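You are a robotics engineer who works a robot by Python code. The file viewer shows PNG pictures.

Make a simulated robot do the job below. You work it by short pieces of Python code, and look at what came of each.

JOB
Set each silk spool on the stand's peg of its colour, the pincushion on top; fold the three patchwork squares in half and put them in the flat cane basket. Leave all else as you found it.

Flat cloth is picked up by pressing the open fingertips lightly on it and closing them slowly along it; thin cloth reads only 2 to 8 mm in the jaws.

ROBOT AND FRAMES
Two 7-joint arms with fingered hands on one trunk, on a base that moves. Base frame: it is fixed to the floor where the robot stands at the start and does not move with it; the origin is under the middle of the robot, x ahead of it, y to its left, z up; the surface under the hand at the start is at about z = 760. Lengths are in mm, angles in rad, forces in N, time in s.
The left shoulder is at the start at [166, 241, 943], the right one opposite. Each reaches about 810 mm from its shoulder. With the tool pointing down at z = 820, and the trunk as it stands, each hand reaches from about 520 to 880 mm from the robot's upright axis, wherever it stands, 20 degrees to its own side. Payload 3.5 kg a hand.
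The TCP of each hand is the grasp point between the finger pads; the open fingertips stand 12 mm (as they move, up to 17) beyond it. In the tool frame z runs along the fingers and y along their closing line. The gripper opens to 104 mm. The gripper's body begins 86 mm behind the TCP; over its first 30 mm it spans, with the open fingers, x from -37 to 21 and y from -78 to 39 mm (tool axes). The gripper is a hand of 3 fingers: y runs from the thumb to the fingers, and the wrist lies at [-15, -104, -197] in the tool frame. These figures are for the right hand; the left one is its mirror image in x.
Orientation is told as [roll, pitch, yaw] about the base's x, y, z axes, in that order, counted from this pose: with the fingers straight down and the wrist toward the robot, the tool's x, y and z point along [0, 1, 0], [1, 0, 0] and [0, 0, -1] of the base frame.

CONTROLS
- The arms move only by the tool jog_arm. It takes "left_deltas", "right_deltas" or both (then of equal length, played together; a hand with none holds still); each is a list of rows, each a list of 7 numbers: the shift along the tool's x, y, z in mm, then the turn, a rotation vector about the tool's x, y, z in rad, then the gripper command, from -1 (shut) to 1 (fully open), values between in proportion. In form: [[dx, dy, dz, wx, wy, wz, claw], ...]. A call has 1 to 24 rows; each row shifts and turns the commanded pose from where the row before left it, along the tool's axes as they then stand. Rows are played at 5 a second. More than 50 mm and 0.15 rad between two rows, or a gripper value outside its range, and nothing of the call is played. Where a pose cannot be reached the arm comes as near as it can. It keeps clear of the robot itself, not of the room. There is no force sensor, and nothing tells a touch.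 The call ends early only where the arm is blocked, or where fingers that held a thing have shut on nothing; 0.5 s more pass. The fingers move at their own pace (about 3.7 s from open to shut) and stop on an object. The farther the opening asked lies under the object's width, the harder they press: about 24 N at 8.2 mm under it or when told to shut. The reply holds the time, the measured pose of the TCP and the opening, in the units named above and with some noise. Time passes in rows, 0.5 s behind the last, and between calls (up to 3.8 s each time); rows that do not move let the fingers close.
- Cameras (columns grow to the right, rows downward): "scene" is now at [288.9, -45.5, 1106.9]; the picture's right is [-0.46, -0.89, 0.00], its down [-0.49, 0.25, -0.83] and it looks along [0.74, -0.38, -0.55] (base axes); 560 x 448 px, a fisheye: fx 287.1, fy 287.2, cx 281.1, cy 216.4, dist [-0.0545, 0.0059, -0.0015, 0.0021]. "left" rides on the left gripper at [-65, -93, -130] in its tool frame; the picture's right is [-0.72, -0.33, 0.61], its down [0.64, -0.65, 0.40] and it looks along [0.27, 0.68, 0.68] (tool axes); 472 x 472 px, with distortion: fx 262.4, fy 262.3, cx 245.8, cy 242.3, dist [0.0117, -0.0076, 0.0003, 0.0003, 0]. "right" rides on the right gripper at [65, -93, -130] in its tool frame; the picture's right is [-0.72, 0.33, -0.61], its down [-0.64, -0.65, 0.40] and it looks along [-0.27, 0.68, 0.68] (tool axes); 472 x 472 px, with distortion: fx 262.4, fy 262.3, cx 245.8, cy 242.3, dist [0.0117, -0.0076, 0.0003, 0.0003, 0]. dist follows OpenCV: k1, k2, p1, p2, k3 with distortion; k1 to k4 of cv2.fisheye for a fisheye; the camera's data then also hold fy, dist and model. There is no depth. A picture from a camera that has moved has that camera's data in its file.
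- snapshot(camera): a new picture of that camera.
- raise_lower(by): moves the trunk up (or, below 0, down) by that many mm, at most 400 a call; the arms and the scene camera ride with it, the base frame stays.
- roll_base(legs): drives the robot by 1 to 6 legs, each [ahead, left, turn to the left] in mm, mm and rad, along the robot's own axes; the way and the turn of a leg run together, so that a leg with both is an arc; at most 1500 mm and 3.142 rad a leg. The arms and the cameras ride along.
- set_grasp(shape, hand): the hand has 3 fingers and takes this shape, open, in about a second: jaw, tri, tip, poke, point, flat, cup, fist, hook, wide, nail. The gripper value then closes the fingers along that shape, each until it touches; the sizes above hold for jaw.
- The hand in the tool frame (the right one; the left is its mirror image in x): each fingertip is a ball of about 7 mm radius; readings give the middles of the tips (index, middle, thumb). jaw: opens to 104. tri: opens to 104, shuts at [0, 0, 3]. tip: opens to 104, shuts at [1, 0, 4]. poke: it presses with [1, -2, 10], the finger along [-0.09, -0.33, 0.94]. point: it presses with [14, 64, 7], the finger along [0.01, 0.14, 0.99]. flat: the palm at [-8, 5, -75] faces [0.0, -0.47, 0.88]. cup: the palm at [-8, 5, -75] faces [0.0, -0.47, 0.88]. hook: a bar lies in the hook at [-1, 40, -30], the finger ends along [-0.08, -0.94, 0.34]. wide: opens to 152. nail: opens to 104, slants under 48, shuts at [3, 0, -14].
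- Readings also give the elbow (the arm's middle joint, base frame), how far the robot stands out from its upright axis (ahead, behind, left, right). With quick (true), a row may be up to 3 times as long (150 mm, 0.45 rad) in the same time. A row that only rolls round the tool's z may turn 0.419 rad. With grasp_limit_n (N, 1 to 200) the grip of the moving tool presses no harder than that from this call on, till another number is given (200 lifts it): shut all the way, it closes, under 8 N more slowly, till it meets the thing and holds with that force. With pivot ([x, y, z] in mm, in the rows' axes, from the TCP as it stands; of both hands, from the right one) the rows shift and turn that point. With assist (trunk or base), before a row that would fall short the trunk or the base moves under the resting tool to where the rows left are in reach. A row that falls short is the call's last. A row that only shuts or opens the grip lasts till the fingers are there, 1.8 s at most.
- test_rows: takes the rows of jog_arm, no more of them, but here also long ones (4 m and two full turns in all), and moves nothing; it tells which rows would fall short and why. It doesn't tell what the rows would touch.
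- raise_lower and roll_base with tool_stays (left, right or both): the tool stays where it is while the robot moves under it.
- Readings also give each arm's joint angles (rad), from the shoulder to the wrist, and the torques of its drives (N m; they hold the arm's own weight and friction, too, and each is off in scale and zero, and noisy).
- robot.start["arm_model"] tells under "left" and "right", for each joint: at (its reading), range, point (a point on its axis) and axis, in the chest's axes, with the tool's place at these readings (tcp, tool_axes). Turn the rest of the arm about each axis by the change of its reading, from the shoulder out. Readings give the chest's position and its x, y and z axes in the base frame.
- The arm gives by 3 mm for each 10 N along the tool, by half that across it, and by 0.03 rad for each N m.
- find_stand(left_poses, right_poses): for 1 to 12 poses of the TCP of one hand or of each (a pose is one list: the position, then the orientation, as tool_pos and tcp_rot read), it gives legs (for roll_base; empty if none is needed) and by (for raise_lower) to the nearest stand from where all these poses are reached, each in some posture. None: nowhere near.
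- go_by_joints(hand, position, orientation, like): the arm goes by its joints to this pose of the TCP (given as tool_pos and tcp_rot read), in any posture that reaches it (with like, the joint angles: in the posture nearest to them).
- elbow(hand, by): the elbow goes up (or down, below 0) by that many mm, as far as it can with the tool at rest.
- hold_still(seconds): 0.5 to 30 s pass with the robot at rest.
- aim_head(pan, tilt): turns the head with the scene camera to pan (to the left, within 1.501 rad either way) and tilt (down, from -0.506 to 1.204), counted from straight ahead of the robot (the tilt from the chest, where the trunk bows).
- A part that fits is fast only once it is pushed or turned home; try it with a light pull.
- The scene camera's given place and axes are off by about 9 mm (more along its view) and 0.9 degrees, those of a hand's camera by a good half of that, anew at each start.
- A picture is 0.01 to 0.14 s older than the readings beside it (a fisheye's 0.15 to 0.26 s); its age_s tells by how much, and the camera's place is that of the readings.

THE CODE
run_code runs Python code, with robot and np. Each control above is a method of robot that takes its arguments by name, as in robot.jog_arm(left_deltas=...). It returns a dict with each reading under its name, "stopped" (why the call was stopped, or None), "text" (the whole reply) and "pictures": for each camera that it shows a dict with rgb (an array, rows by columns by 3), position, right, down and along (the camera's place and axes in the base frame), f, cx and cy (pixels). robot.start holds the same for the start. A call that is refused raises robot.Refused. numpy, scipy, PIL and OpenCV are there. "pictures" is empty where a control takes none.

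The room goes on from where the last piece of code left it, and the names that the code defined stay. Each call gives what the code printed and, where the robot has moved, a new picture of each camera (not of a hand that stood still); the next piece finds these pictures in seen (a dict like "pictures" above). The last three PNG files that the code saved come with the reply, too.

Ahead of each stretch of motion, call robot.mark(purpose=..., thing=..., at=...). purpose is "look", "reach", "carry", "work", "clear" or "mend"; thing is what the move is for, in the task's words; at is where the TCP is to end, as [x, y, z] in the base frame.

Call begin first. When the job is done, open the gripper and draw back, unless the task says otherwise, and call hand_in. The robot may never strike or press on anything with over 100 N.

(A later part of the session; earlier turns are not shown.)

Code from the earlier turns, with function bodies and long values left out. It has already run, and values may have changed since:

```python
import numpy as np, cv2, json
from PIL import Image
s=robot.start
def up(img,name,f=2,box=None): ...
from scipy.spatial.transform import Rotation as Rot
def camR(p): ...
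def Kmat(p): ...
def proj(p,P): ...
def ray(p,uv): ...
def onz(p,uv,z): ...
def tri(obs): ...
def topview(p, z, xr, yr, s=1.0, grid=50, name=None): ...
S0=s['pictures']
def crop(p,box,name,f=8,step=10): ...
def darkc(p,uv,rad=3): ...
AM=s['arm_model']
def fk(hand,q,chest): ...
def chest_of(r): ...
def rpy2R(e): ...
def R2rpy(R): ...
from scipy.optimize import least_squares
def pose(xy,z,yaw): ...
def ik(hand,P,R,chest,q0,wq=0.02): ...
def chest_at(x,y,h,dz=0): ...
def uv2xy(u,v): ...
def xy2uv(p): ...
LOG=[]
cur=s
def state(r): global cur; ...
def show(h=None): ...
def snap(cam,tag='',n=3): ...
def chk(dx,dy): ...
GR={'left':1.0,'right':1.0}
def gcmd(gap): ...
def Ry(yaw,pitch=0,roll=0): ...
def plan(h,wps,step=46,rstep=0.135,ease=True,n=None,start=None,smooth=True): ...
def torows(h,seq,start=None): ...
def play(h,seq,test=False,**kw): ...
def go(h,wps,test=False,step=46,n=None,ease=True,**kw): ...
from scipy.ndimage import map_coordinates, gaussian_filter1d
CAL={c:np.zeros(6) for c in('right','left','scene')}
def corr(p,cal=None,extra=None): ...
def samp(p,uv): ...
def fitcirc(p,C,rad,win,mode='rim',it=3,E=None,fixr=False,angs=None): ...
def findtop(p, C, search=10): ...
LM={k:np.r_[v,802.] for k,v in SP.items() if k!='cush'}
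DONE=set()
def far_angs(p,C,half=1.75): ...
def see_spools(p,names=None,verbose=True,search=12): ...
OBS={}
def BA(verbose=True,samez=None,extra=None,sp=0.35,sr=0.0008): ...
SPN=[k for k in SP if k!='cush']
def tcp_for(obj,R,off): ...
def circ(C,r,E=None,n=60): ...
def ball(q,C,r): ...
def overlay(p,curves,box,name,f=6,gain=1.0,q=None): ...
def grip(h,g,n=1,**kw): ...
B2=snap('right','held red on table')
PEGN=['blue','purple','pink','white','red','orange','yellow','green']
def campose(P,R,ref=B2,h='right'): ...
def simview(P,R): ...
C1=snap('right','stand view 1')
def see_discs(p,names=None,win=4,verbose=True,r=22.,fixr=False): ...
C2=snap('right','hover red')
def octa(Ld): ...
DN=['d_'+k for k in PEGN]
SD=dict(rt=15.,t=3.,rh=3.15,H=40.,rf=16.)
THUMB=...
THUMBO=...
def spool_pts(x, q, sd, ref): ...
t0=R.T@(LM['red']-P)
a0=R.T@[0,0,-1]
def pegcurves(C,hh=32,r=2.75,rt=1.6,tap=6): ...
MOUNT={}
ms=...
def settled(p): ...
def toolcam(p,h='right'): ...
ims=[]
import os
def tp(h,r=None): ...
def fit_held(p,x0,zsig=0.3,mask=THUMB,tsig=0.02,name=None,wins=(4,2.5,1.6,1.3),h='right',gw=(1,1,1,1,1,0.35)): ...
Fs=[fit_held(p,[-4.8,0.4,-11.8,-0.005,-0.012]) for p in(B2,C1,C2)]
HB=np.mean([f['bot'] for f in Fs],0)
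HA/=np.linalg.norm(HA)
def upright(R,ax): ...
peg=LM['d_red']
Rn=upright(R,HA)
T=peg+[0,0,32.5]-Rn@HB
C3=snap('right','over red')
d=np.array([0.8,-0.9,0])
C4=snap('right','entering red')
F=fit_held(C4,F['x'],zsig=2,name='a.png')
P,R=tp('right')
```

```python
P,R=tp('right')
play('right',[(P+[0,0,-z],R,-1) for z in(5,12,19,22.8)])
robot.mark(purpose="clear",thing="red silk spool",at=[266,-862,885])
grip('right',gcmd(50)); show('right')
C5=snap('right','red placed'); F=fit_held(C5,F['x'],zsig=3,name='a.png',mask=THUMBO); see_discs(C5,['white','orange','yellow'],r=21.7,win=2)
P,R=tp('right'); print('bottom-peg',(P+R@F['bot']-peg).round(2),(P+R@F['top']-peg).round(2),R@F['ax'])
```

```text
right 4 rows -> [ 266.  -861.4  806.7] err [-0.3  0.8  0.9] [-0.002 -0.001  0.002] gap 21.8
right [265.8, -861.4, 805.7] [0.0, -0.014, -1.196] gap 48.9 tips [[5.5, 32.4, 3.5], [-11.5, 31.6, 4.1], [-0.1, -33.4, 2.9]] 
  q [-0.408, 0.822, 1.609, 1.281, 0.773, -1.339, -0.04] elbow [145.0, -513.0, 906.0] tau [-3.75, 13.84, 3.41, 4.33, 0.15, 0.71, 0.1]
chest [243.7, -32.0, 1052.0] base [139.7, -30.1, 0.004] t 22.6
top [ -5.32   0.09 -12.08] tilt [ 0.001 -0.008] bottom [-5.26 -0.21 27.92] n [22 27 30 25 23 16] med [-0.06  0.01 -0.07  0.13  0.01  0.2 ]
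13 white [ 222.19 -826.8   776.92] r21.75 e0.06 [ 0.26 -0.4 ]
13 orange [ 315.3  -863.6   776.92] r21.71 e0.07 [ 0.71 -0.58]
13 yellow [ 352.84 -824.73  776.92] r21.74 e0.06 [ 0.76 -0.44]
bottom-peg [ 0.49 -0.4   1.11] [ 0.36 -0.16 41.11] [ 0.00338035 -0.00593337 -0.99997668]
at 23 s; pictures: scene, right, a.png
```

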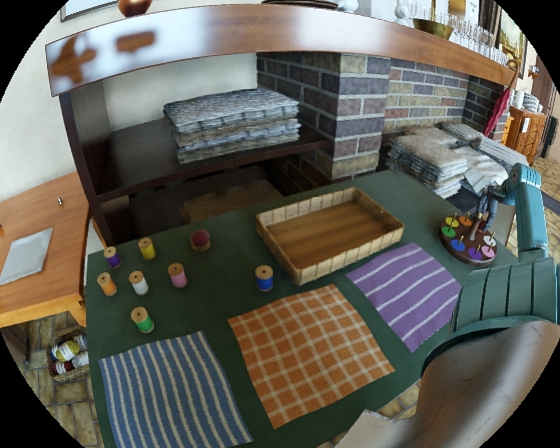

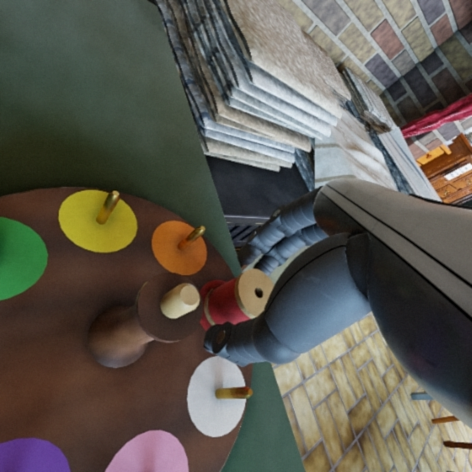

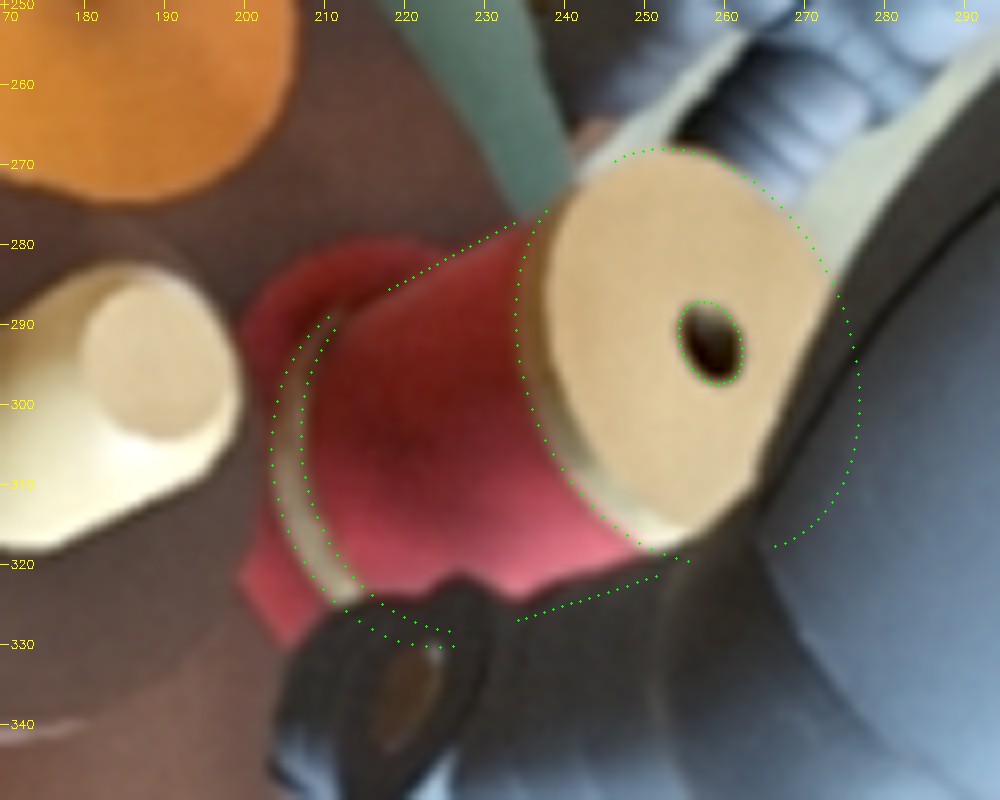

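```python
# refine the stand: disc plane at the seated spool's bottom
def octa2(Ld):
    return np.r_[octa(Ld),(Ld['d_red'][2]-Ld['pink'][2]+19.9)/0.1]
BA(samez=[SPN,DN],extra=octa2,verbose=False)
octa({k:v for k,v in LM.items() if any(kk==k for _,kk in OBS)}); co=octa.co
for i,k in enumerate(PEGN):
    z=co[0]+co[1]*np.exp(1j*np.radians(45*i)); LM['d_'+k]=np.array([z.real,z.imag,LM['d_red'][2]])
POST=np.array([co[0].real,co[0].imag]); print(POST,abs(co[1]),LM['d_red'],LM['white'],CAL['right'].round(4))
SH=np.array([264,-273.])
def bearing(p): d=np.array(p)[:2]-SH; return float(np.arctan2(d[1],d[0]))
def reach_spool(k,yaw,test=False,gap=54):
    P,R=tp('right'); Rg=Ry(yaw); G=tcp_for(LM[k],Rg,[-4,0.4,-12]); y0=R2rpy(R)[2]
    robot.mark(purpose="reach",thing=k+" silk spool",at=G.round().tolist())
    A_=np.array([P[0],P[1],885.]); Bq=G+[0,0,70]
    m1=0.68*A_+0.32*Bq; m2=0.3*A_+0.7*Bq
    for m in(m1,m2):
        d=m[:2]-SH; rr=np.linalg.norm(d); m[:2]=SH+d/rr*max(rr,440); m[2]=888
    e=(m1-A_)[:2]; e/=np.linalg.norm(e); e2=(m2-Bq)[:2]; e2/=np.linalg.norm(e2)
    wp=[(P+[0,0,40],R),(A_+np.r_[e*22,0],Ry(y0),gcmd(gap)),(m1,Ry(0.68*y0+0.32*yaw)),(m2,Ry(0.25*y0+0.75*yaw)),(Bq+np.r_[e2*22,0],Rg),(G+[0,0,32],Rg),(G,Rg)]
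    seq=plan('right',wp,step=48.5)
    if test: play('right',seq,test=True); print(np.round([x[0] for x in seq]).astype(int).tolist()); return
    return play('right',seq)
reach_spool('white',0.1,test=True)
```

```text
[ 286.23217108 -797.94045692] 70.17703776410113 [ 260.46596918 -863.21617575  777.9452829 ] [ 784.86839044 -161.1903256   797.873425  ] [ 7.930e-02  3.779e-01 -2.077e+00 -1.400e-03  2.500e-03 -2.600e-03]
23 every row is in reach
right fingertips at the last pose, as now bent (base frame): [[816.0, -149.0, 784.0], [818.0, -166.0, 784.0], [752.0, -161.0, 785.0]]
[[266, -862, 832], [274, -854, 876], [303, -824, 886], [336, -790, 887], [368, -757, 888], [401, -724, 888], [433, -690, 888], [464, -655, 888], [496, -621, 888], [528, -588, 888], [560, -554, 888], [591, -519, 888], [621, -484, 888], [650, -447, 888], [676, -408, 888], [699, -368, 888], [718, -326, 886], [736, -283, 881], [752, -240, 875], [768, -197, 864], [782, -163, 838], [784, -157, 802], [784, -157, 786]]
at 23 s; pictures: scene
```

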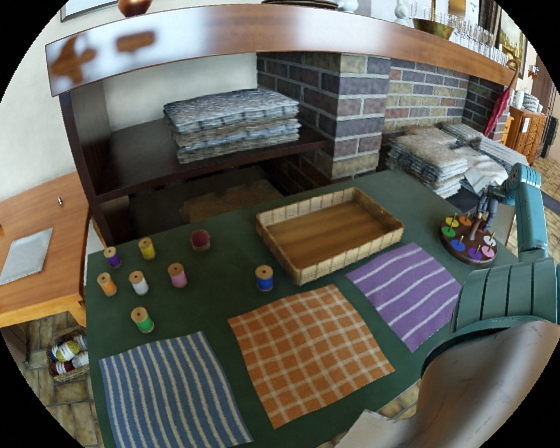

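```python
import re
def tips_test(h,rows):
    t=robot.test_rows(**{h+'_deltas':rows})['text']
    m=re.search(h+r' fingertips at the last pose[^\[]*(\[\[.*?\]\])',t)
    return (np.array(json.loads(m.group(1))) if m else None),t
g=GR['right']
for row in([0,0,0,0,0,0,g],[0,0,-1500,0,0,0,g],[1500,0,0,0,0,0,g]):
    print(tips_test('right',[row]))
P,R=tp('right'); print([(P+R@t).round(1) for t in np.array(cur['right_fingertips'])])
```

```text
(array([[ 283., -889.,  802.],
       [ 267., -896.,  802.],
       [ 254., -831.,  802.]]), 'every row is in reach\nright fingertips at the last pose, as now bent (base frame): [[283.0, -889.0, 802.0], [267.0, -896.0, 802.0], [254.0, -831.0, 802.0]]')
(array([[ 274., -874., 2302.],
       [ 259., -880., 2302.],
       [ 245., -816., 2302.]]), 'right hand would fall short: row 1 (row 1: the arm is stretched; short by 1144.0 mm and 0.0 rad; no clear posture reaches the last pose from here; with assist the robot looks for a place from which the rows are in reach)\nright fingertips at the last pose, as now bent (base frame): [[274.0, -874.0, 2302.0], [259.0, -880.0, 2302.0], [245.0, -816.0, 2302.0]]')
(array([[1680., -342.,  804.],
       [1664., -348.,  804.],
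       [1650., -284.,  805.]]), 'right hand would fall short: row 1 (row 1: the arm is stretched; short by 894.0 mm and 0.0 rad; no clear posture reaches the last pose from here; with assist the robot looks for a place from which the rows are in reach)\nright fingertips at the last pose, as now bent (base frame): [[1680.0, -342.0, 804.0], [1664.0, -348.0, 804.0], [1650.0, -284.0, 805.0]]')
[array([ 283. , -890.4,  802.9]), array([ 266.9, -895.9,  802.3]), array([ 253.7, -831.2,  802.6])]
at 23 s; pictures: scene
```

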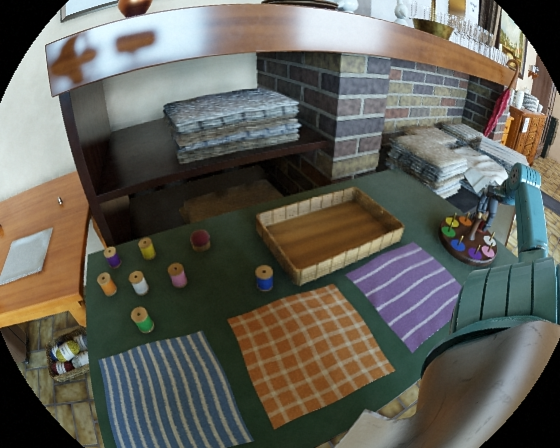

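```python
CMD={}
def readcmd(h):
    g=GR[h]; cols=[];mids=[]
    for i in range(3):
        a=[0]*6+[g]; a[i]=1800; b=[0]*6+[g]; b[i]=-1800
        ta=tips_test(h,[a])[0]; tb=tips_test(h,[b])[0]; cols.append((ta-tb).mean(0)/3600); mids.append((ta+tb).mean(0)/2)
    R=Rot.from_matrix(np.stack(cols,1)).as_matrix()
    P=np.mean(mids,0)-R@np.mean(cur[h+'_fingertips'],0); CMD[h]=(P,R)
    Pm,Rm=tp(h); print('cmd',h,P.round(1),R2rpy(R).round(4),'meas-cmd',(Pm-P).round(1),Rot.from_matrix(Rm@R.T).as_rotvec().round(4))
readcmd('right')
_plan=plan
def plan(h,wps,start=None,**kw): return _plan(h,wps,start=start or CMD[h],**kw)
def play(h,seq,test=False,quiet=False,**kw):
    rows=torows(h,seq,CMD[h])
    if test:
        print(len(rows),robot.test_rows(**{h+'_deltas':rows[:24]})['text']); return
    for i in range(0,len(rows),24):
        j=min(i+23,len(rows)-1)
        r=state(robot.jog_arm(**{h+'_deltas':rows[i:i+24]},**kw)); GR[h]=rows[j][6]; CMD[h]=(seq[j][0],seq[j][1])
        if r.get('stopped') or 'short' in r['text']:
            print(r['text'][:600]); readcmd(h); raise RuntimeError('stopped')
    P,R=tp(h); e=P-seq[-1][0]; er=Rot.from_matrix(R@seq[-1][1].T).as_rotvec()
    if not quiet: print(h,len(rows),'rows ->',P,'err',e.round(1),er.round(3),'gap',cur[h+'_finger_gap'])
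    return r
def arcpts(A_,Bq,z,rmin=440):
    ms=[0.68*A_+0.32*Bq,0.3*A_+0.7*Bq]
    for m in ms:
        d=m[:2]-SH; rr=np.linalg.norm(d); m[:2]=SH+d/rr*max(rr,rmin); m[2]=z
    return ms
def unit(v): v=np.array(v,float); return v/np.linalg.norm(v)
def reach_spool(k,yaw,test=False,gap=54,G=None,zc=895):
    P,R=CMD['right']; Rg=Ry(yaw); G=tcp_for(LM[k],Rg,[-4,0.4,-12]) if G is None else G; y0=R2rpy(R)[2]
    robot.mark(purpose="reach",thing=(k+" silk spool") if k!='cush' else 'pincushion',at=G.round().tolist())
    A_=np.array([P[0],P[1],zc]); Bq=G+[0,0,70]; m1,m2=arcpts(A_,Bq,zc)
    wp=[(P+[0,0,62],R),(A_+np.r_[unit((m1-A_)[:2])*22,0],Ry(y0),gcmd(gap)),(m1,Ry(0.68*y0+0.32*yaw)),(m2-[0,0,8],Ry(0.25*y0+0.75*yaw)),(Bq+np.r_[unit((m2-Bq)[:2])*22,0],Rg),(G+[0,0,36],Rg),(G,Rg)]
    seq=plan('right',wp,step=48.5)
    if test: play('right',seq,test=True); print(np.round([x[0] for x in seq]).astype(int).tolist()); return
    return play('right',seq)
def close_spool(k):
    p=snap('right','pre '+k); P,R=tp('right'); t=R.T@(LM[k]-P); a=R.T@[0,0,-1]
    F=fit_held(p,np.r_[t,a[:2]],zsig=0.5,mask=THUMBO); print('predicted',t.round(2))
    if abs(F['top'][0]+4)>3 or abs(F['top'][1])>3: raise RuntimeError('off centre')
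    grip('right',-1,grasp_limit_n=10)
    p=snap('right','held '+k); P,R=tp('right'); t=R.T@(LM[k]-P); a=R.T@[0,0,-1]
    F=fit_held(p,[-4.8,0.4,t[2]-0.3,a[0],a[1]],name='a.png'); DONE.add(k); print('gap',cur['right_finger_gap'],cur['right_fingertips']); return F
reach_spool('white',0.1)
H0=close_spool('white')
```

```text
Traceback (most recent call last):
  File "code30", line 11, in <module>
    readcmd('right')
    ~~~~~~~^^^^^^^^^
  File "code30", line 7, in readcmd
    ta=tips_test(h,[a])[0]; tb=tips_test(h,[b])[0]; cols.append((ta-tb).mean(0)/3600); mids.append((ta+tb).mean(0)/2)
       ~~~~~~~~~^^^^^^^
  File "code29", line 4, in tips_test
    t=robot.test_rows(**{h+'_deltas':rows})['text']
      ~~~~~~~~~~~~~~~^^^^^^^^^^^^^^^^^^^^^^
Refused: 1800 is not a number from -1500 to 1500
at 23 s; pictures: none, as the robot has not moved
```

```python
def readcmd(h):
    g=GR[h]; cols=[];mids=[]
    for i in range(3):
        a=[0]*6+[g]; a[i]=1500; b=[0]*6+[g]; b[i]=-1500
        ta=tips_test(h,[a])[0]; tb=tips_test(h,[b])[0]; cols.append((ta-tb).mean(0)/3000); mids.append((ta+tb).mean(0)/2)
    R=Rot.from_matrix(np.stack(cols,1)).as_matrix()
    P=np.mean(mids,0)-R@np.mean(cur[h+'_fingertips'],0); CMD[h]=(P,R)
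    Pm,Rm=tp(h); print('cmd',h,P.round(1),R2rpy(R).round(4),'meas-cmd',(Pm-P).round(1),Rot.from_matrix(Rm@R.T).as_rotvec().round(4))
readcmd('right')
_plan=plan
def plan(h,wps,start=None,**kw): return _plan(h,wps,start=start or CMD[h],**kw)
def play(h,seq,test=False,quiet=False,**kw):
    rows=torows(h,seq,CMD[h])
    if test:
        print(len(rows),robot.test_rows(**{h+'_deltas':rows[:24]})['text']); return
    for i in range(0,len(rows),24):
        j=min(i+23,len(rows)-1)
        r=state(robot.jog_arm(**{h+'_deltas':rows[i:i+24]},**kw)); GR[h]=rows[j][6]; CMD[h]=(seq[j][0],seq[j][1])
        if r.get('stopped') or 'short' in r['text']:
            print(r['text'][:600]); readcmd(h); raise RuntimeError('stopped')
    P,R=tp(h); e=P-seq[-1][0]; er=Rot.from_matrix(R@seq[-1][1].T).as_rotvec()
    if not quiet: print(h,len(rows),'rows ->',P,'err',e.round(1),er.round(3),'gap',cur[h+'_finger_gap'])
    return r
def arcpts(A_,Bq,z,rmin=440):
    ms=[0.68*A_+0.32*Bq,0.3*A_+0.7*Bq]
    for m in ms:
        d=m[:2]-SH; rr=np.linalg.norm(d); m[:2]=SH+d/rr*max(rr,rmin); m[2]=z
    return ms
def unit(v): v=np.array(v,float); return v/np.linalg.norm(v)
def checked(h,seq):
    t=robot.test_rows(**{h+'_deltas':torows(h,seq,CMD[h])[:24]})['text']
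    if 'every row is in reach' not in t: print(t); raise RuntimeError('reach')
    return seq
def reach_spool(k,yaw,test=False,gap=54,G=None,zc=895):
    P,R=CMD['right']; Rg=Ry(yaw); G=tcp_for(LM[k],Rg,[-4,0.4,-12]) if G is None else G; y0=R2rpy(R)[2]
    robot.mark(purpose="reach",thing=(k+" silk spool") if k!='cush' else 'pincushion',at=G.round().tolist())
    A_=np.array([P[0],P[1],zc]); Bq=G+[0,0,70]; m1,m2=arcpts(A_,Bq,zc)
    wp=[(P+[0,0,62],R),(A_+np.r_[unit((m1-A_)[:2])*22,0],Ry(y0),gcmd(gap)),(m1,Ry(0.68*y0+0.32*yaw)),(m2-[0,0,8],Ry(0.25*y0+0.75*yaw)),(Bq+np.r_[unit((m2-Bq)[:2])*22,0],Rg),(G+[0,0,36],Rg),(G,Rg)]
    seq=plan('right',wp,step=48.5)
    if test: play('right',seq,test=True); print(np.round([x[0] for x in seq]).astype(int).tolist()); return
    return play('right',checked('right',seq))
def close_spool(k):
    p=snap('right','pre '+k); P,R=tp('right'); t=R.T@(LM[k]-P); a=R.T@[0,0,-1]
    F=fit_held(p,np.r_[t,a[:2]],zsig=0.5,mask=THUMBO); print('predicted',t.round(2))
    if abs(F['top'][0]+4)>3 or abs(F['top'][1])>3: raise RuntimeError('off centre')
    grip('right',-1,grasp_limit_n=10)
    p=snap('right','held '+k); P,R=tp('right'); t=R.T@(LM[k]-P); a=R.T@[0,0,-1]
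    F=fit_held(p,[-4.8,0.4,t[2]-0.3,a[0],a[1]],name='a.png'); DONE.add(k); print('gap',cur['right_finger_gap'],cur['right_fingertips']); return F
reach_spool('white',0.1)
H0=close_spool('white')
```

```text
cmd right [ 266.1 -861.7  805.3] [ 0.0017 -0.0114 -1.1973] meas-cmd [-0.1 -0.5  0.6] [-0.0035  0.001   0.0019]
right 23 rows -> [ 783.9 -156.9  785.6] err [-0.2  0.4 -0.3] [-0.002 -0.002 -0.004] gap 53.1
top [ -4.93   2.   -12.35] tilt [0.005 0.001] bottom [-4.73  2.05 27.64] n [23 30 30 30 27 25] med [ 0.05 -0.03  0.06 -0.13  0.16  0.09]
predicted [ -4.58   0.66 -12.27]
top [ -4.99   1.15 -12.3 ] tilt [ 0.024 -0.02 ] bottom [-4.04  0.35 27.68] n [23 18 30 18 20 16] med [ 0.06 -0.03  0.06 -0.12  0.16  0.1 ]
gap 22.8 [[6.2, 17.0, 3.3], [-12.7, 17.1, 3.7], [1.2, -21.1, 3.1]]
at 33 s; pictures: scene, right, a.png
```

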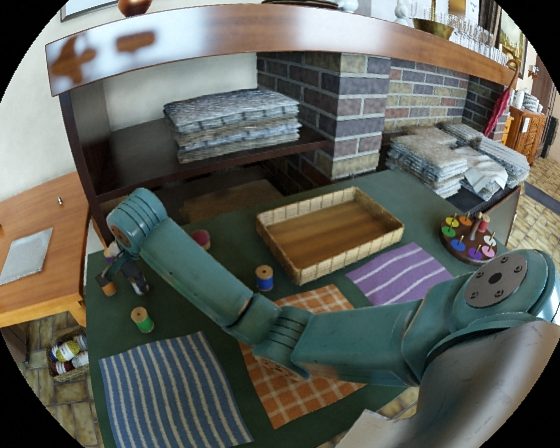

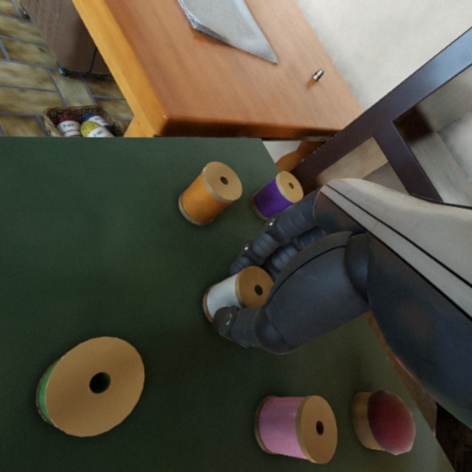

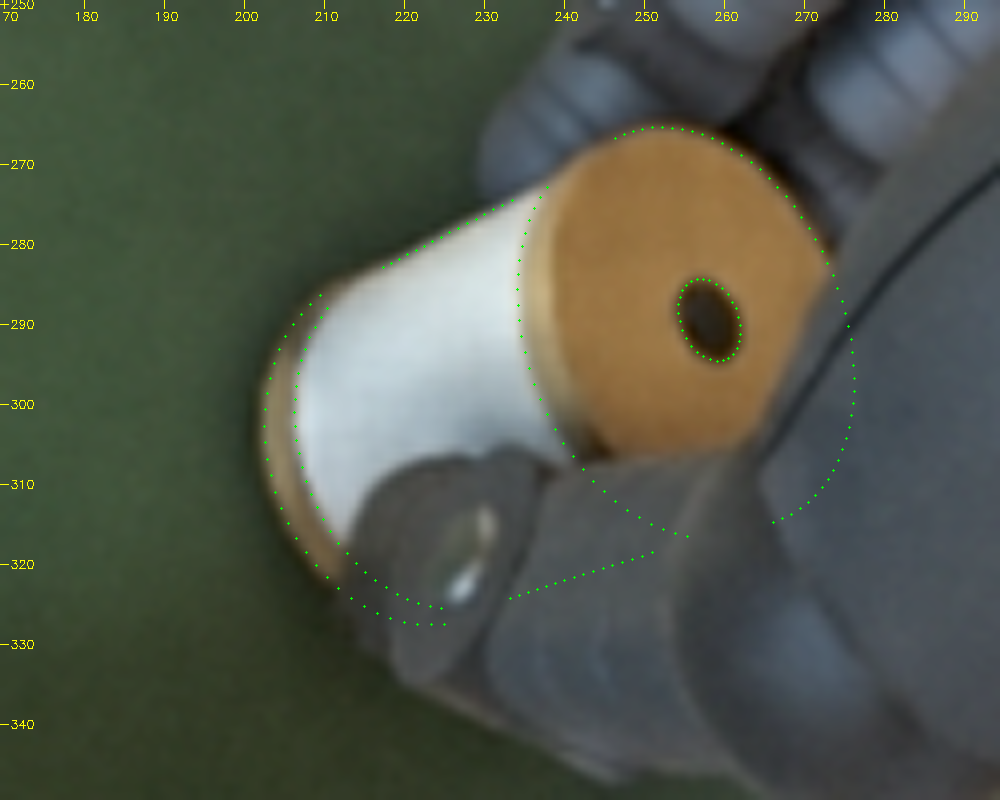

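```python
show('right')
print(np.round(fk('right',cur['right_joint angles'],chest_of(cur))[2]))
p=snap('scene'); up(p['rgb'],'a.png',2.5)
```

```text
right [784.1, -157.2, 786.0] [-0.002, -0.002, 0.096] gap 22.8 tips [[6.2, 17.0, 3.3], [-12.7, 17.1, 3.7], [1.2, -21.1, 3.1]] 
  q [0.934, -0.005, -0.29, 1.672, 0.049, -1.658, 0.218] elbow [467.0, -262.0, 822.0] tau [13.68, -1.35, 1.17, 5.01, 0.01, 0.72, 0.1]
chest [243.9, -32.0, 1051.6] base [139.7, -30.1, 0.004] t 32.7
[[ 263. -205. 1046.]
 [ 264. -272. 1046.]
 [ 318. -272.  974.]
 [ 467. -262.  822.]
 [ 549. -236.  859.]
 [ 681. -182.  983.]
 [ 714. -179.  940.]]
at 33 s; pictures: a.png
```

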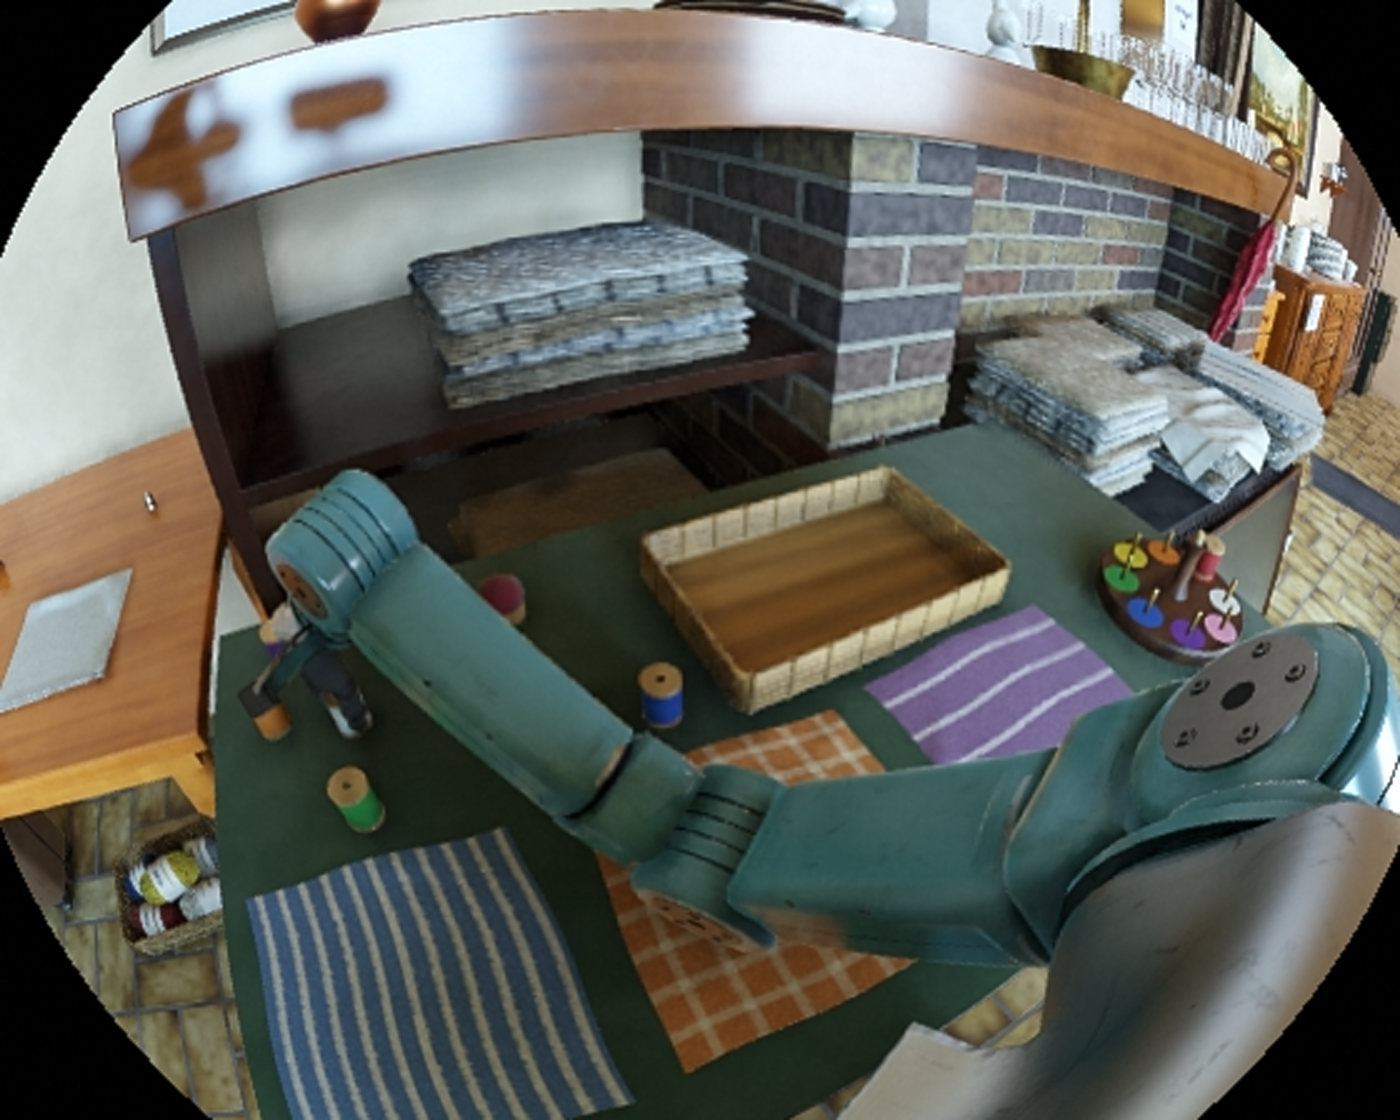

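```python
def jac(hand,q,chest):
    m=AM[hand]; cp,cR=chest; Rr=np.eye(3); t=np.zeros(3); ax=[];pt=[]
    for j in range(7):
        a=unit(m['axis'][j]); o=np.array(m['point'][j]); aw=Rr@a; ow=Rr@o+t; ax.append(cR@aw); pt.append(cp+cR@ow)
        Rj=Rot.from_rotvec(a*(q[j]-m['at'][j])).as_matrix(); t=Rr@(o-Rj@o)+t; Rr=Rr@Rj
    P=cp+cR@(Rr@np.array(m['tcp'])+t); R=cR@Rr@np.array(m['tool_axes']).T
    J=np.stack([np.r_[np.cross(a,P-o)/1000,a] for a,o in zip(ax,pt)],1)
    return P,R,J,pt
def simik(hand,q,seq,chest=None,gain=0.0,qref=None,W=None):
    chest=chest or chest_of(cur); q=np.array(q,float); rg=np.array(AM[hand]['range']); out=[]
    for x in seq:
        Pt,Rt=x[0],x[1]
        for it in range(6):
            P,R,J,pt=jac(hand,q,chest); e=np.r_[(Pt-P)/1000,Rot.from_matrix(Rt@R.T).as_rotvec()]
            Ji=J.T@np.linalg.inv(J@J.T+1e-6*np.eye(6)); dq=Ji@e*(0.5 if it<2 else 1)
            if gain and it<2: dq+=(np.eye(7)-Ji@J)@(gain*((rg.mean(1) if qref is None else qref)-q))
            q=np.clip(q+dq,rg[:,0],rg[:,1])
        out.append((q.copy(),pt[3]))
    return out
def seg(P0,y0,wps): return _plan('right',[(w[0],Ry(w[1])) for w in wps],start=(np.array(P0,float),Ry(y0)))
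tests=[([-0.072,1.386,1.396,2.215,1.73,-1.937,0.499],seg((492.5,-460,1048),0,[((670,-350,915),-0.1)]),[-0.531,1.909,0.958,2.178,1.262,-1.192,1.087]),
([-0.531,1.909,0.958,2.178,1.262,-1.192,1.087],seg((670,-350,915),-0.1,[((712,-334,836),-0.15),((718,-331,786),-0.15)]),[-0.876,2.135,0.84,2.018,0.88,-0.929,1.461]),
([-0.876,2.135,0.84,2.018,0.88,-0.929,1.461],seg((718,-331,786),-0.15,[((715,-334,831),-0.15),((660,-440,885),-0.4),((540,-640,895),-0.75),((395,-785,895),-1.05)]),[-0.422,0.967,1.513,1.646,0.845,-1.623,0.284]),
([-0.408,0.822,1.609,1.281,0.773,-1.339,-0.04],seg((266,-862,806),-1.2,[((266,-862,868),-1.2),((280,-846,895),-1.2),((432,-690,895),-0.78),((660,-430,887),-0.22),((776,-177,856),0.1),((784,-157,786),0.1)]),[0.934,-0.005,-0.29,1.672,0.049,-1.658,0.218])]
for q0,sq,q1 in tests:
    print('true',q1,fk('right',q1,chest_of(cur))[2][3].round())
    for gain in(0,0.02,-0.02):
        o=simik('right',q0,sq,gain=gain); print('  ',gain,o[-1][0].round(2),o[-1][1].round(),'min z',round(min(x[1][2] for x in o)))
```

```text
true [-0.531, 1.909, 0.958, 2.178, 1.262, -1.192, 1.087] [ 365. -549. 1117.]
   0 [-0.53  1.91  0.95  2.18  1.25 -1.19  1.09] [ 364. -549. 1117.] min z 1020
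   0.02 [-0.32  1.97  0.7   2.18  1.29 -1.09  1.13] [ 360. -543. 1144.] min z 1019
   -0.02 [-0.84  1.86  1.31  2.18  1.22 -1.29  1.06] [ 369. -553. 1088.] min z 1021
true [-0.876, 2.135, 0.84, 2.018, 0.88, -0.929, 1.461] [ 436. -516. 1099.]
   0 [-0.9   2.13  0.87  2.01  0.89 -0.95  1.44] [ 436. -517. 1095.] min z 1095
   0.02 [-0.8   2.18  0.73  2.01  0.89 -0.88  1.51] [ 441. -508. 1115.] min z 1115
   -0.02 [-1.06  2.07  1.08  2.01  0.87 -1.03  1.36] [ 430. -524. 1070.] min z 1070
true [-0.422, 0.967, 1.513, 1.646, 0.845, -1.623, 0.284] [ 169. -537.  933.]
   0 [-0.44  0.97  1.51  1.65  0.85 -1.61  0.29] [ 168. -537.  934.] min z 934
   0.02 [-0.08  0.95  1.43  1.65  0.64 -1.76  0.13] [ 213. -534.  901.] min z 901
   -0.02 [-1.15  0.95  1.69  1.65  1.2  -1.23  0.52] [ 114. -535. 1030.] min z 1010
true [0.934, -0.005, -0.29, 1.672, 0.049, -1.658, 0.218] [ 467. -262.  822.]
   0 [-1.07  2.57  1.06  1.68  1.03 -0.9   1.36] [ 527. -415. 1090.] min z 910
   0.02 [ 1.18  0.39 -0.8   1.67  0.49 -1.52  0.7 ] [ 499. -369.  881.] min z 881
   -0.02 [-1.15  2.57  1.23  1.67  0.98 -1.    1.28] [ 530. -413. 1072.] min z 920
at 33 s; pictures: none, as the robot has not moved
```

```python
def swivel(hand,q,by,chest=None):
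    chest=chest or chest_of(cur); q=np.array(q,float); Pt,Rt,J,pt=jac(hand,q,chest); z0=pt[3][2]; prev=None; rg=np.array(AM[hand]['range'])
    for i in range(300):
        P,R,J,pt=jac(hand,q,chest)
        if (pt[3][2]-z0)*np.sign(by)>=abs(by): break
        n=np.linalg.svd(J)[2][-1]
        if prev is None:
            e1=jac(hand,q+0.05*n,chest)[3][3]
            if (abs(e1[1]-chest[0][1])-abs(pt[3][1]-chest[0][1]) if abs(e1[2]-pt[3][2])<2 else (e1[2]-pt[3][2]))*np.sign(by)<0: n=-n
        elif n@prev<0: n=-n
        prev=n; e=np.r_[(Pt-P)/1000,Rot.from_matrix(Rt@R.T).as_rotvec()]; q=q+0.02*n+np.linalg.pinv(J)@e
        if (q<rg[:,0]).any() or (q>rg[:,1]).any(): break
    return q
def rep(o,hand='right'):
    rg=np.array(AM[hand]['range']); Q=np.array([x[0] for x in o]); mg=np.minimum(Q-rg[:,0],rg[:,1]-Q); i,j=np.unravel_index(mg.argmin(),mg.shape)
    return 'end %s elbow %s minz %d margin %.2f (j%d row %d) maxdq %.2f'%(Q[-1].round(2),o[-1][1].round(),min(x[1][2] for x in o),mg.min(),j+1,i,abs(np.diff(Q,axis=0)).max() if len(Q)>1 else 0)
def carry_seq(k,F,yaw,start=None,zc=905,hov=36.):
    P,R=start or CMD['right']; y0=R2rpy(R)[2]; Rn=upright(Ry(yaw),F['ax']); T=LM['d_'+k]+[0,0,hov]-Rn@F['bot']
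    A_=P+[0,0,80]; Bq=np.array([T[0],T[1],zc]); m1,m2=arcpts(A_,Bq,zc)
    wp=[(P+[0,0,48],R),(A_+np.r_[unit((m1-A_)[:2])*25,0],Ry(y0)),(m1-[0,0,12],Ry(0.72*y0+0.28*yaw)),(m2,Ry(0.3*y0+0.7*yaw)),(Bq+np.r_[unit((m2-Bq)[:2])*20,0],Rn),(T+[0,0,34],Rn),(T,Rn)]
    return _plan('right',wp,step=48.5,start=(P,R))
def reach_seq(G,yaw,start=None,gap=54,zc=895):
    P,R=start or CMD['right']; Rg=Ry(yaw); y0=R2rpy(R)[2]
    A_=np.array([P[0],P[1],zc]); Bq=G+[0,0,70]; m1,m2=arcpts(A_,Bq,zc)
    wp=[(P+[0,0,62],R),(A_+np.r_[unit((m1-A_)[:2])*22,0],Ry(y0),gcmd(gap)),(m1,Ry(0.68*y0+0.32*yaw)),(m2-[0,0,8],Ry(0.25*y0+0.75*yaw)),(Bq+np.r_[unit((m2-Bq)[:2])*22,0],Rg),(G+[0,0,36],Rg),(G,Rg)]
    return _plan('right',wp,step=48.5,start=(P,R))
ORDER=[('white',0.1,-1.4),('orange',0.2,-1.75),('yellow',0.0,-1.25),('pink',0.0,-1.4),('purple',0.1,-1.65),('green',0.2,-1.3),('blue',-0.2,-1.25)]
def simall(q,order,start,verbose=True):
    st=start
    for i,(k,yg,yp) in enumerate(order):
        if i:
            sq=reach_seq(tcp_for(LM[k],Ry(yg),[-4,0.4,-12]),yg,st); o=simik('right',q,sq); q=o[-1][0]; st=sq[-1][:2]; print('  reach',k,len(sq),rep(o))
        sq=carry_seq(k,H0,yp,st); sq=sq+[(sq[-1][0]-[0,0,36],sq[-1][1],0)]; o=simik('right',q,sq); q=o[-1][0]; st=sq[-1][:2]; print('  carry',k,len(sq),rep(o))
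for by in(40,80,120,160):
    q=swivel('right',cur['right_joint angles'],by); print(by,q.round(2),jac('right',q,chest_of(cur))[3][3].round()); simall(q,ORDER[:3],CMD['right'])
```

```text
40 [ 1.11  0.32 -0.68  1.67  0.4  -1.57  0.6 ] [ 492. -350.  863.]
  carry white 24 end [-0.11  0.68  1.71  1.56  0.4  -1.58 -0.04] elbow [ 176. -485.  849.] minz 848 margin 0.00 (j6 row 11) maxdq 0.22
  reach orange 25 end [ 1.3   0.17 -0.82  1.3   0.48 -1.38  0.54] elbow [ 529. -302.  903.] minz 860 margin 0.03 (j6 row 9) maxdq 0.26
  carry orange 24 end [-0.12  0.9   1.31  1.36  0.25 -1.54  0.63] elbow [ 206. -527.  892.] minz 891 margin 0.00 (j6 row 11) maxdq 0.26
  reach yellow 22 end [ 1.32  0.38 -0.79  1.27  0.56 -1.33  0.56] elbow [ 521. -366.  916.] minz 896 margin 0.01 (j6 row 7) maxdq 0.36
  carry yellow 21 end [-0.11  0.79  1.37  1.55  0.49 -1.51  0.19] elbow [ 195. -506.  866.] minz 866 margin 0.11 (j6 row 13) maxdq 0.51
80 [ 1.26  0.46 -0.93  1.67  0.57 -1.47  0.79] [ 506. -384.  902.]
  carry white 24 end [ 1.35  2.38 -1.81  1.56  1.4  -0.48  0.87] elbow [  86. -501. 1136.] minz 912 margin 0.04 (j2 row 18) maxdq 0.35
  reach orange 25 end [ 1.36  0.22 -0.94  1.3   0.56 -1.34  0.62] elbow [ 535. -315.  917.] minz 917 margin 0.07 (j2 row 2) maxdq 0.35
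  carry orange 24 end [ 0.79  2.07 -1.46  1.36  1.47 -0.63  1.44] elbow [ 209. -551. 1152.] minz 929 margin 0.12 (j6 row 7) maxdq 0.61
  reach yellow 22 end [-1.11  2.57  1.03  1.29  1.26 -0.76  1.07] elbow [ 528. -416. 1079.] minz 1079 margin 0.00 (j2 row 17) maxdq 0.22
  carry yellow 21 end [-0.53  0.85  1.36  1.55  0.75 -1.33  0.45] elbow [ 138. -518.  920.] minz 919 margin 0.00 (j2 row 0) maxdq 0.17
120 [ 1.43  0.54 -1.18  1.67  0.7  -1.36  0.94] [ 516. -404.  942.]
  carry white 24 end [ 1.66  2.43 -1.76  1.56  1.25 -0.72  0.76] elbow [  57. -491. 1083.] minz 953 margin 0.07 (j2 row 19) maxdq 0.17
  reach orange 25 end [ 1.5   0.29 -1.2   1.3   0.74 -1.24  0.76] elbow [ 545. -334.  952.] minz 951 margin 0.08 (j2 row 2) maxdq 0.17
  carry orange 24 end [ 1.43  2.06 -1.62  1.36  1.17 -0.94  1.33] elbow [ 157. -552. 1093.] minz 964 margin 0.26 (j4 row 11) maxdq 0.17
  reach yellow 22 end [ 1.48  0.49 -1.11  1.27  0.75 -1.21  0.72] elbow [ 527. -390.  954.] minz 953 margin 0.34 (j4 row 10) maxdq 0.16
  carry yellow 21 end [ 1.49  2.18 -1.65  1.55  1.23 -0.7   0.92] elbow [ 125. -537. 1097.] minz 965 margin 0.30 (j2 row 16) maxdq 0.17
160 [ 1.61  0.58 -1.43  1.67  0.81 -1.25  1.07] [ 524. -414.  984.]
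  carry white 24 end [ 1.94  2.46 -1.7   1.56  1.11 -0.94  0.64] elbow [  48. -484. 1024.] minz 995 margin 0.10 (j2 row 22) maxdq 0.14
  reach orange 25 end [ 1.65  0.33 -1.45  1.3   0.89 -1.12  0.88] elbow [ 553. -343.  989.] minz 988 margin 0.10 (j2 row 0) maxdq 0.16
  carry orange 24 end [ 1.82  2.08 -1.72  1.36  0.99 -1.12  1.22] elbow [ 142. -550. 1047.] minz 1001 margin 0.26 (j4 row 11) maxdq 0.17
  reach yellow 22 end [ 1.65  0.53 -1.43  1.27  0.92 -1.09  0.85] elbow [ 533. -401.  994.] minz 993 margin 0.34 (j4 row 10) maxdq 0.17
  carry yellow 21 end [ 1.89  2.2  -1.72  1.55  1.08 -0.93  0.78] elbow [ 109. -533. 1037.] minz 1006 margin 0.35 (j2 row 18) maxdq 0.17
at 33 s; pictures: none, as the robot has not moved
```

```python
robot.mark(purpose="carry",thing="white silk spool to the white peg",at=[225,-821,806])
state(robot.elbow(hand='right',by=170)); show('right'); readcmd('right')
simall(cur['right_joint angles'],ORDER,CMD['right'])
```

```text
right [784.0, -157.3, 786.0] [-0.002, 0.0, 0.096] gap 19.7 tips [[6.5, 15.7, 3.1], [-10.6, 17.7, 5.0], [0.1, -20.5, 2.9]] 
  q [1.625, 0.581, -1.456, 1.67, 0.817, -1.236, 1.077] elbow [525.0, -414.0, 987.0] tau [15.27, 0.94, 5.76, 0.66, -0.24, 0.39, 0.09]
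chest [244.0, -32.1, 1051.8] base [139.7, -30.1, 0.004] t 34.7
cmd right [ 783.5 -157.7  785.7] [0.     0.     0.1001] meas-cmd [0.5 0.4 0.3] [-0.002  -0.0002 -0.0041]
  carry white 24 end [ 1.97  2.47 -1.69  1.56  1.1  -0.96  0.63] elbow [  48. -483. 1019.] minz 999 margin 0.10 (j2 row 22) maxdq 0.14
  reach orange 25 end [ 1.66  0.33 -1.47  1.3   0.9  -1.11  0.89] elbow [ 553. -343.  992.] minz 992 margin 0.10 (j2 row 0) maxdq 0.16
  carry orange 24 end [ 1.85  2.08 -1.72  1.36  0.97 -1.13  1.21] elbow [ 141. -550. 1043.] minz 1005 margin 0.26 (j4 row 11) maxdq 0.17
  reach yellow 22 end [ 1.67  0.53 -1.46  1.27  0.94 -1.07  0.86] elbow [ 534. -401.  997.] minz 997 margin 0.34 (j4 row 10) maxdq 0.17
  carry yellow 21 end [ 1.92  2.21 -1.73  1.55  1.07 -0.95  0.77] elbow [ 108. -532. 1032.] minz 1009 margin 0.35 (j2 row 19) maxdq 0.17
  reach pink 19 end [ 1.65  0.84 -1.52  1.92  0.81 -1.24  1.19] elbow [ 481. -479. 1001.] minz 1001 margin 0.35 (j2 row 0) maxdq 0.16
  carry pink 22 end [ 2.03  2.57 -1.68  1.83  0.98 -1.07  0.71] elbow [  31. -461. 1001.] minz 1001 margin 0.00 (j2 row 18) maxdq 0.12
  reach purple 24 end [ 1.71  0.22 -1.48  0.86  1.04 -0.98  0.67] elbow [ 561. -309. 1003.] minz 1003 margin 0.00 (j2 row 0) maxdq 0.27
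  carry purple 24 end [ 2.03  2.56 -1.72  2.03  0.79 -1.34  1.2 ] elbow [  32. -463. 1002.] minz 1002 margin 0.01 (j2 row 23) maxdq 0.28
  reach green 23 end [ 1.71  0.61 -1.62  2.    0.79 -1.3   1.31] elbow [ 524. -422. 1007.] minz 1007 margin 0.01 (j2 row 0) maxdq 0.16
  carry green 22 end [ 2.02  2.32 -1.75  1.83  0.91 -1.13  0.94] elbow [  82. -513. 1010.] minz 1010 margin 0.24 (j2 row 21) maxdq 0.12
  reach blue 16 end [ 1.73  1.4  -1.71  2.41  0.72 -1.24  1.39] elbow [ 343. -565. 1032.] minz 1017 margin 0.08 (j4 row 13) maxdq 0.16
  carry blue 17 end [ 2.1   2.52 -1.73  2.    0.9  -1.17  0.82] elbow [  43. -471.  988.] minz 987 margin 0.04 (j2 row 16) maxdq 0.17
at 35 s; pictures: scene, right
```

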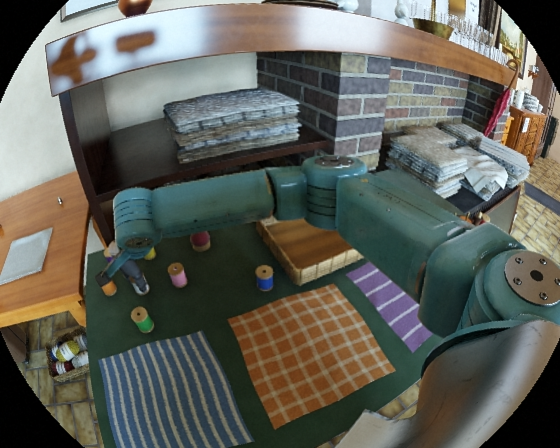

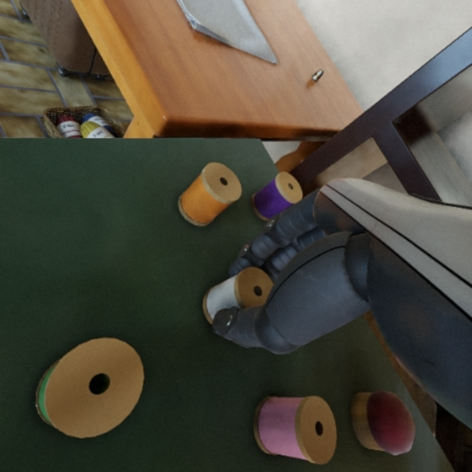

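```python
def handballs(o=27):
    B_=[]
    for a,b,ra,rb in[((6,o,4),(6,o+18,-35),7.5,9),((-11,o,4),(-11,o+18,-35),7.5,9),((6,o+18,-35),(6,30,-86),9,10),((-11,o+18,-35),(-11,30,-86),9,10),((.5,-o,3),(0,-o-15,-30),8,10),((0,-o-15,-30),(0,-53,-86),12,17)]:
        for t in np.linspace(0,1,8): B_.append(np.r_[np.array(a)*(1-t)+np.array(b)*t,ra*(1-t)+rb*t])
    return np.array(B_)
ZP=LM['d_red'][2]
def clearance(k,yaw,placed):
    R=Ry(yaw); P=LM['d_'+k]-R@[-5,0.3,28]; Bl=handballs(); W=P+Bl[:,:3]@R.T; best=(99,'')
    obs=[(LM['d_'+j][:2],16 if j in placed else 3,ZP+(40 if j in placed else 30),j) for j in PEGN if j!=k]+[(POST,14,846,'post'),(POST,5.5,861,'pin')]
    for c,r,zt,nm in obs:
        dr=np.maximum(np.linalg.norm(W[:,:2]-c,axis=1)-r,0); dz=np.maximum(W[:,2]-zt,0); d=(np.hypot(dr,dz)-Bl[:,3]).min()
        if d<best[0]: best=(d,nm)
    return best
placed=['red']
for k in['white','pink','orange','yellow','green','blue','purple']:
    print(k,[(y,int(clearance(k,y,placed)[0])) for y in np.round(np.arange(-2.6,-0.4,0.15),2).tolist()]); placed.append(k)
```

```text
white [(-2.6, -1), (-2.45, 0), (-2.3, 4), (-2.15, 9), (-2.0, 15), (-1.85, 12), (-1.7, 8), (-1.55, 2), (-1.4, -1), (-1.25, -4), (-1.1, -6), (-0.95, -5), (-0.8, -3), (-0.65, -5), (-0.5, -4)]
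pink [(-2.6, 11), (-2.45, 6), (-2.3, 1), (-2.15, -2), (-2.0, -5), (-1.85, -6), (-1.7, -5), (-1.55, -3), (-1.4, -5), (-1.25, -4), (-1.1, -1), (-0.95, 2), (-0.8, 3), (-0.65, 1), (-0.5, 2)]
orange [(-2.6, 0), (-2.45, 4), (-2.3, 9), (-2.15, 10), (-2.0, 11), (-1.85, 14), (-1.7, 16), (-1.55, 10), (-1.4, 4), (-1.25, 0), (-1.1, -1), (-0.95, 0), (-0.8, 2), (-0.65, 6), (-0.5, 8)]
yellow [(-2.6, -6), (-2.45, -4), (-2.3, -4), (-2.15, -5), (-2.0, -3), (-1.85, 0), (-1.7, 3), (-1.55, 8), (-1.4, 10), (-1.25, 10), (-1.1, 13), (-0.95, 16), (-0.8, 11), (-0.65, 6), (-0.5, 1)]
green [(-2.6, 2), (-2.45, 3), (-2.3, 1), (-2.15, -2), (-2.0, -5), (-1.85, -6), (-1.7, -5), (-1.55, -3), (-1.4, -5), (-1.25, -4), (-1.1, -1), (-0.95, 2), (-0.8, 7), (-0.65, 10), (-0.5, 10)]
blue [(-2.6, 10), (-2.45, 5), (-2.3, 1), (-2.15, 1), (-2.0, 3), (-1.85, 2), (-1.7, 2), (-1.55, 2), (-1.4, -1), (-1.25, -4), (-1.1, -6), (-0.95, -5), (-0.8, -3), (-0.65, -5), (-0.5, -4)]
purple [(-2.6, -6), (-2.45, -4), (-2.3, -4), (-2.15, -5), (-2.0, -3), (-1.85, 0), (-1.7, 3), (-1.55, 2), (-1.4, 1), (-1.25, 2), (-1.1, 2), (-0.95, 2), (-0.8, 4), (-0.65, 0), (-0.5, -4)]
at 35 s; pictures: none, as the robot has not moved
```

```python
q=toolcam(C5); 
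def hb_curves(tips):
    cs=[]
    for x in(6,):
        for z in(4,-12,-30,-50,-70): cs.append(np.array([[x,y,z] for y in np.linspace(20,70,6)]))
        for y in(30,40,50,60): cs.append(np.array([[x,y,z] for z in np.linspace(4,-70,6)]))
    for z in(3,-12,-30,-50,-70): cs.append(np.array([[0,y,z] for y in np.linspace(-20,-60,6)]))
    for y in(-20,-30,-40,-50,-60): cs.append(np.array([[0,y,z] for z in np.linspace(3,-70,6)]))
    return cs
im=overlay(C5,[],(180,170,400,390),None,5,1.8,q); box=(180,170)
for c in hb_curves(None):
    uv=(proj(q,c)-box+.5)*5-.5; cv2.polylines(im,[uv.astype(np.int32)],False,(0,255,0),1,cv2.LINE_AA)
    cv2.putText(im,'%d'%(c[0][2] if c[0][2]==c[-1][2] else c[0][1]),tuple(uv[0 if c[0][2]!=c[-1][2] else -1].astype(int).tolist()),0,0.5,(255,255,0),1)
Image.fromarray(im).save('a.png')
```

```text
at 35 s; pictures: a.png
```

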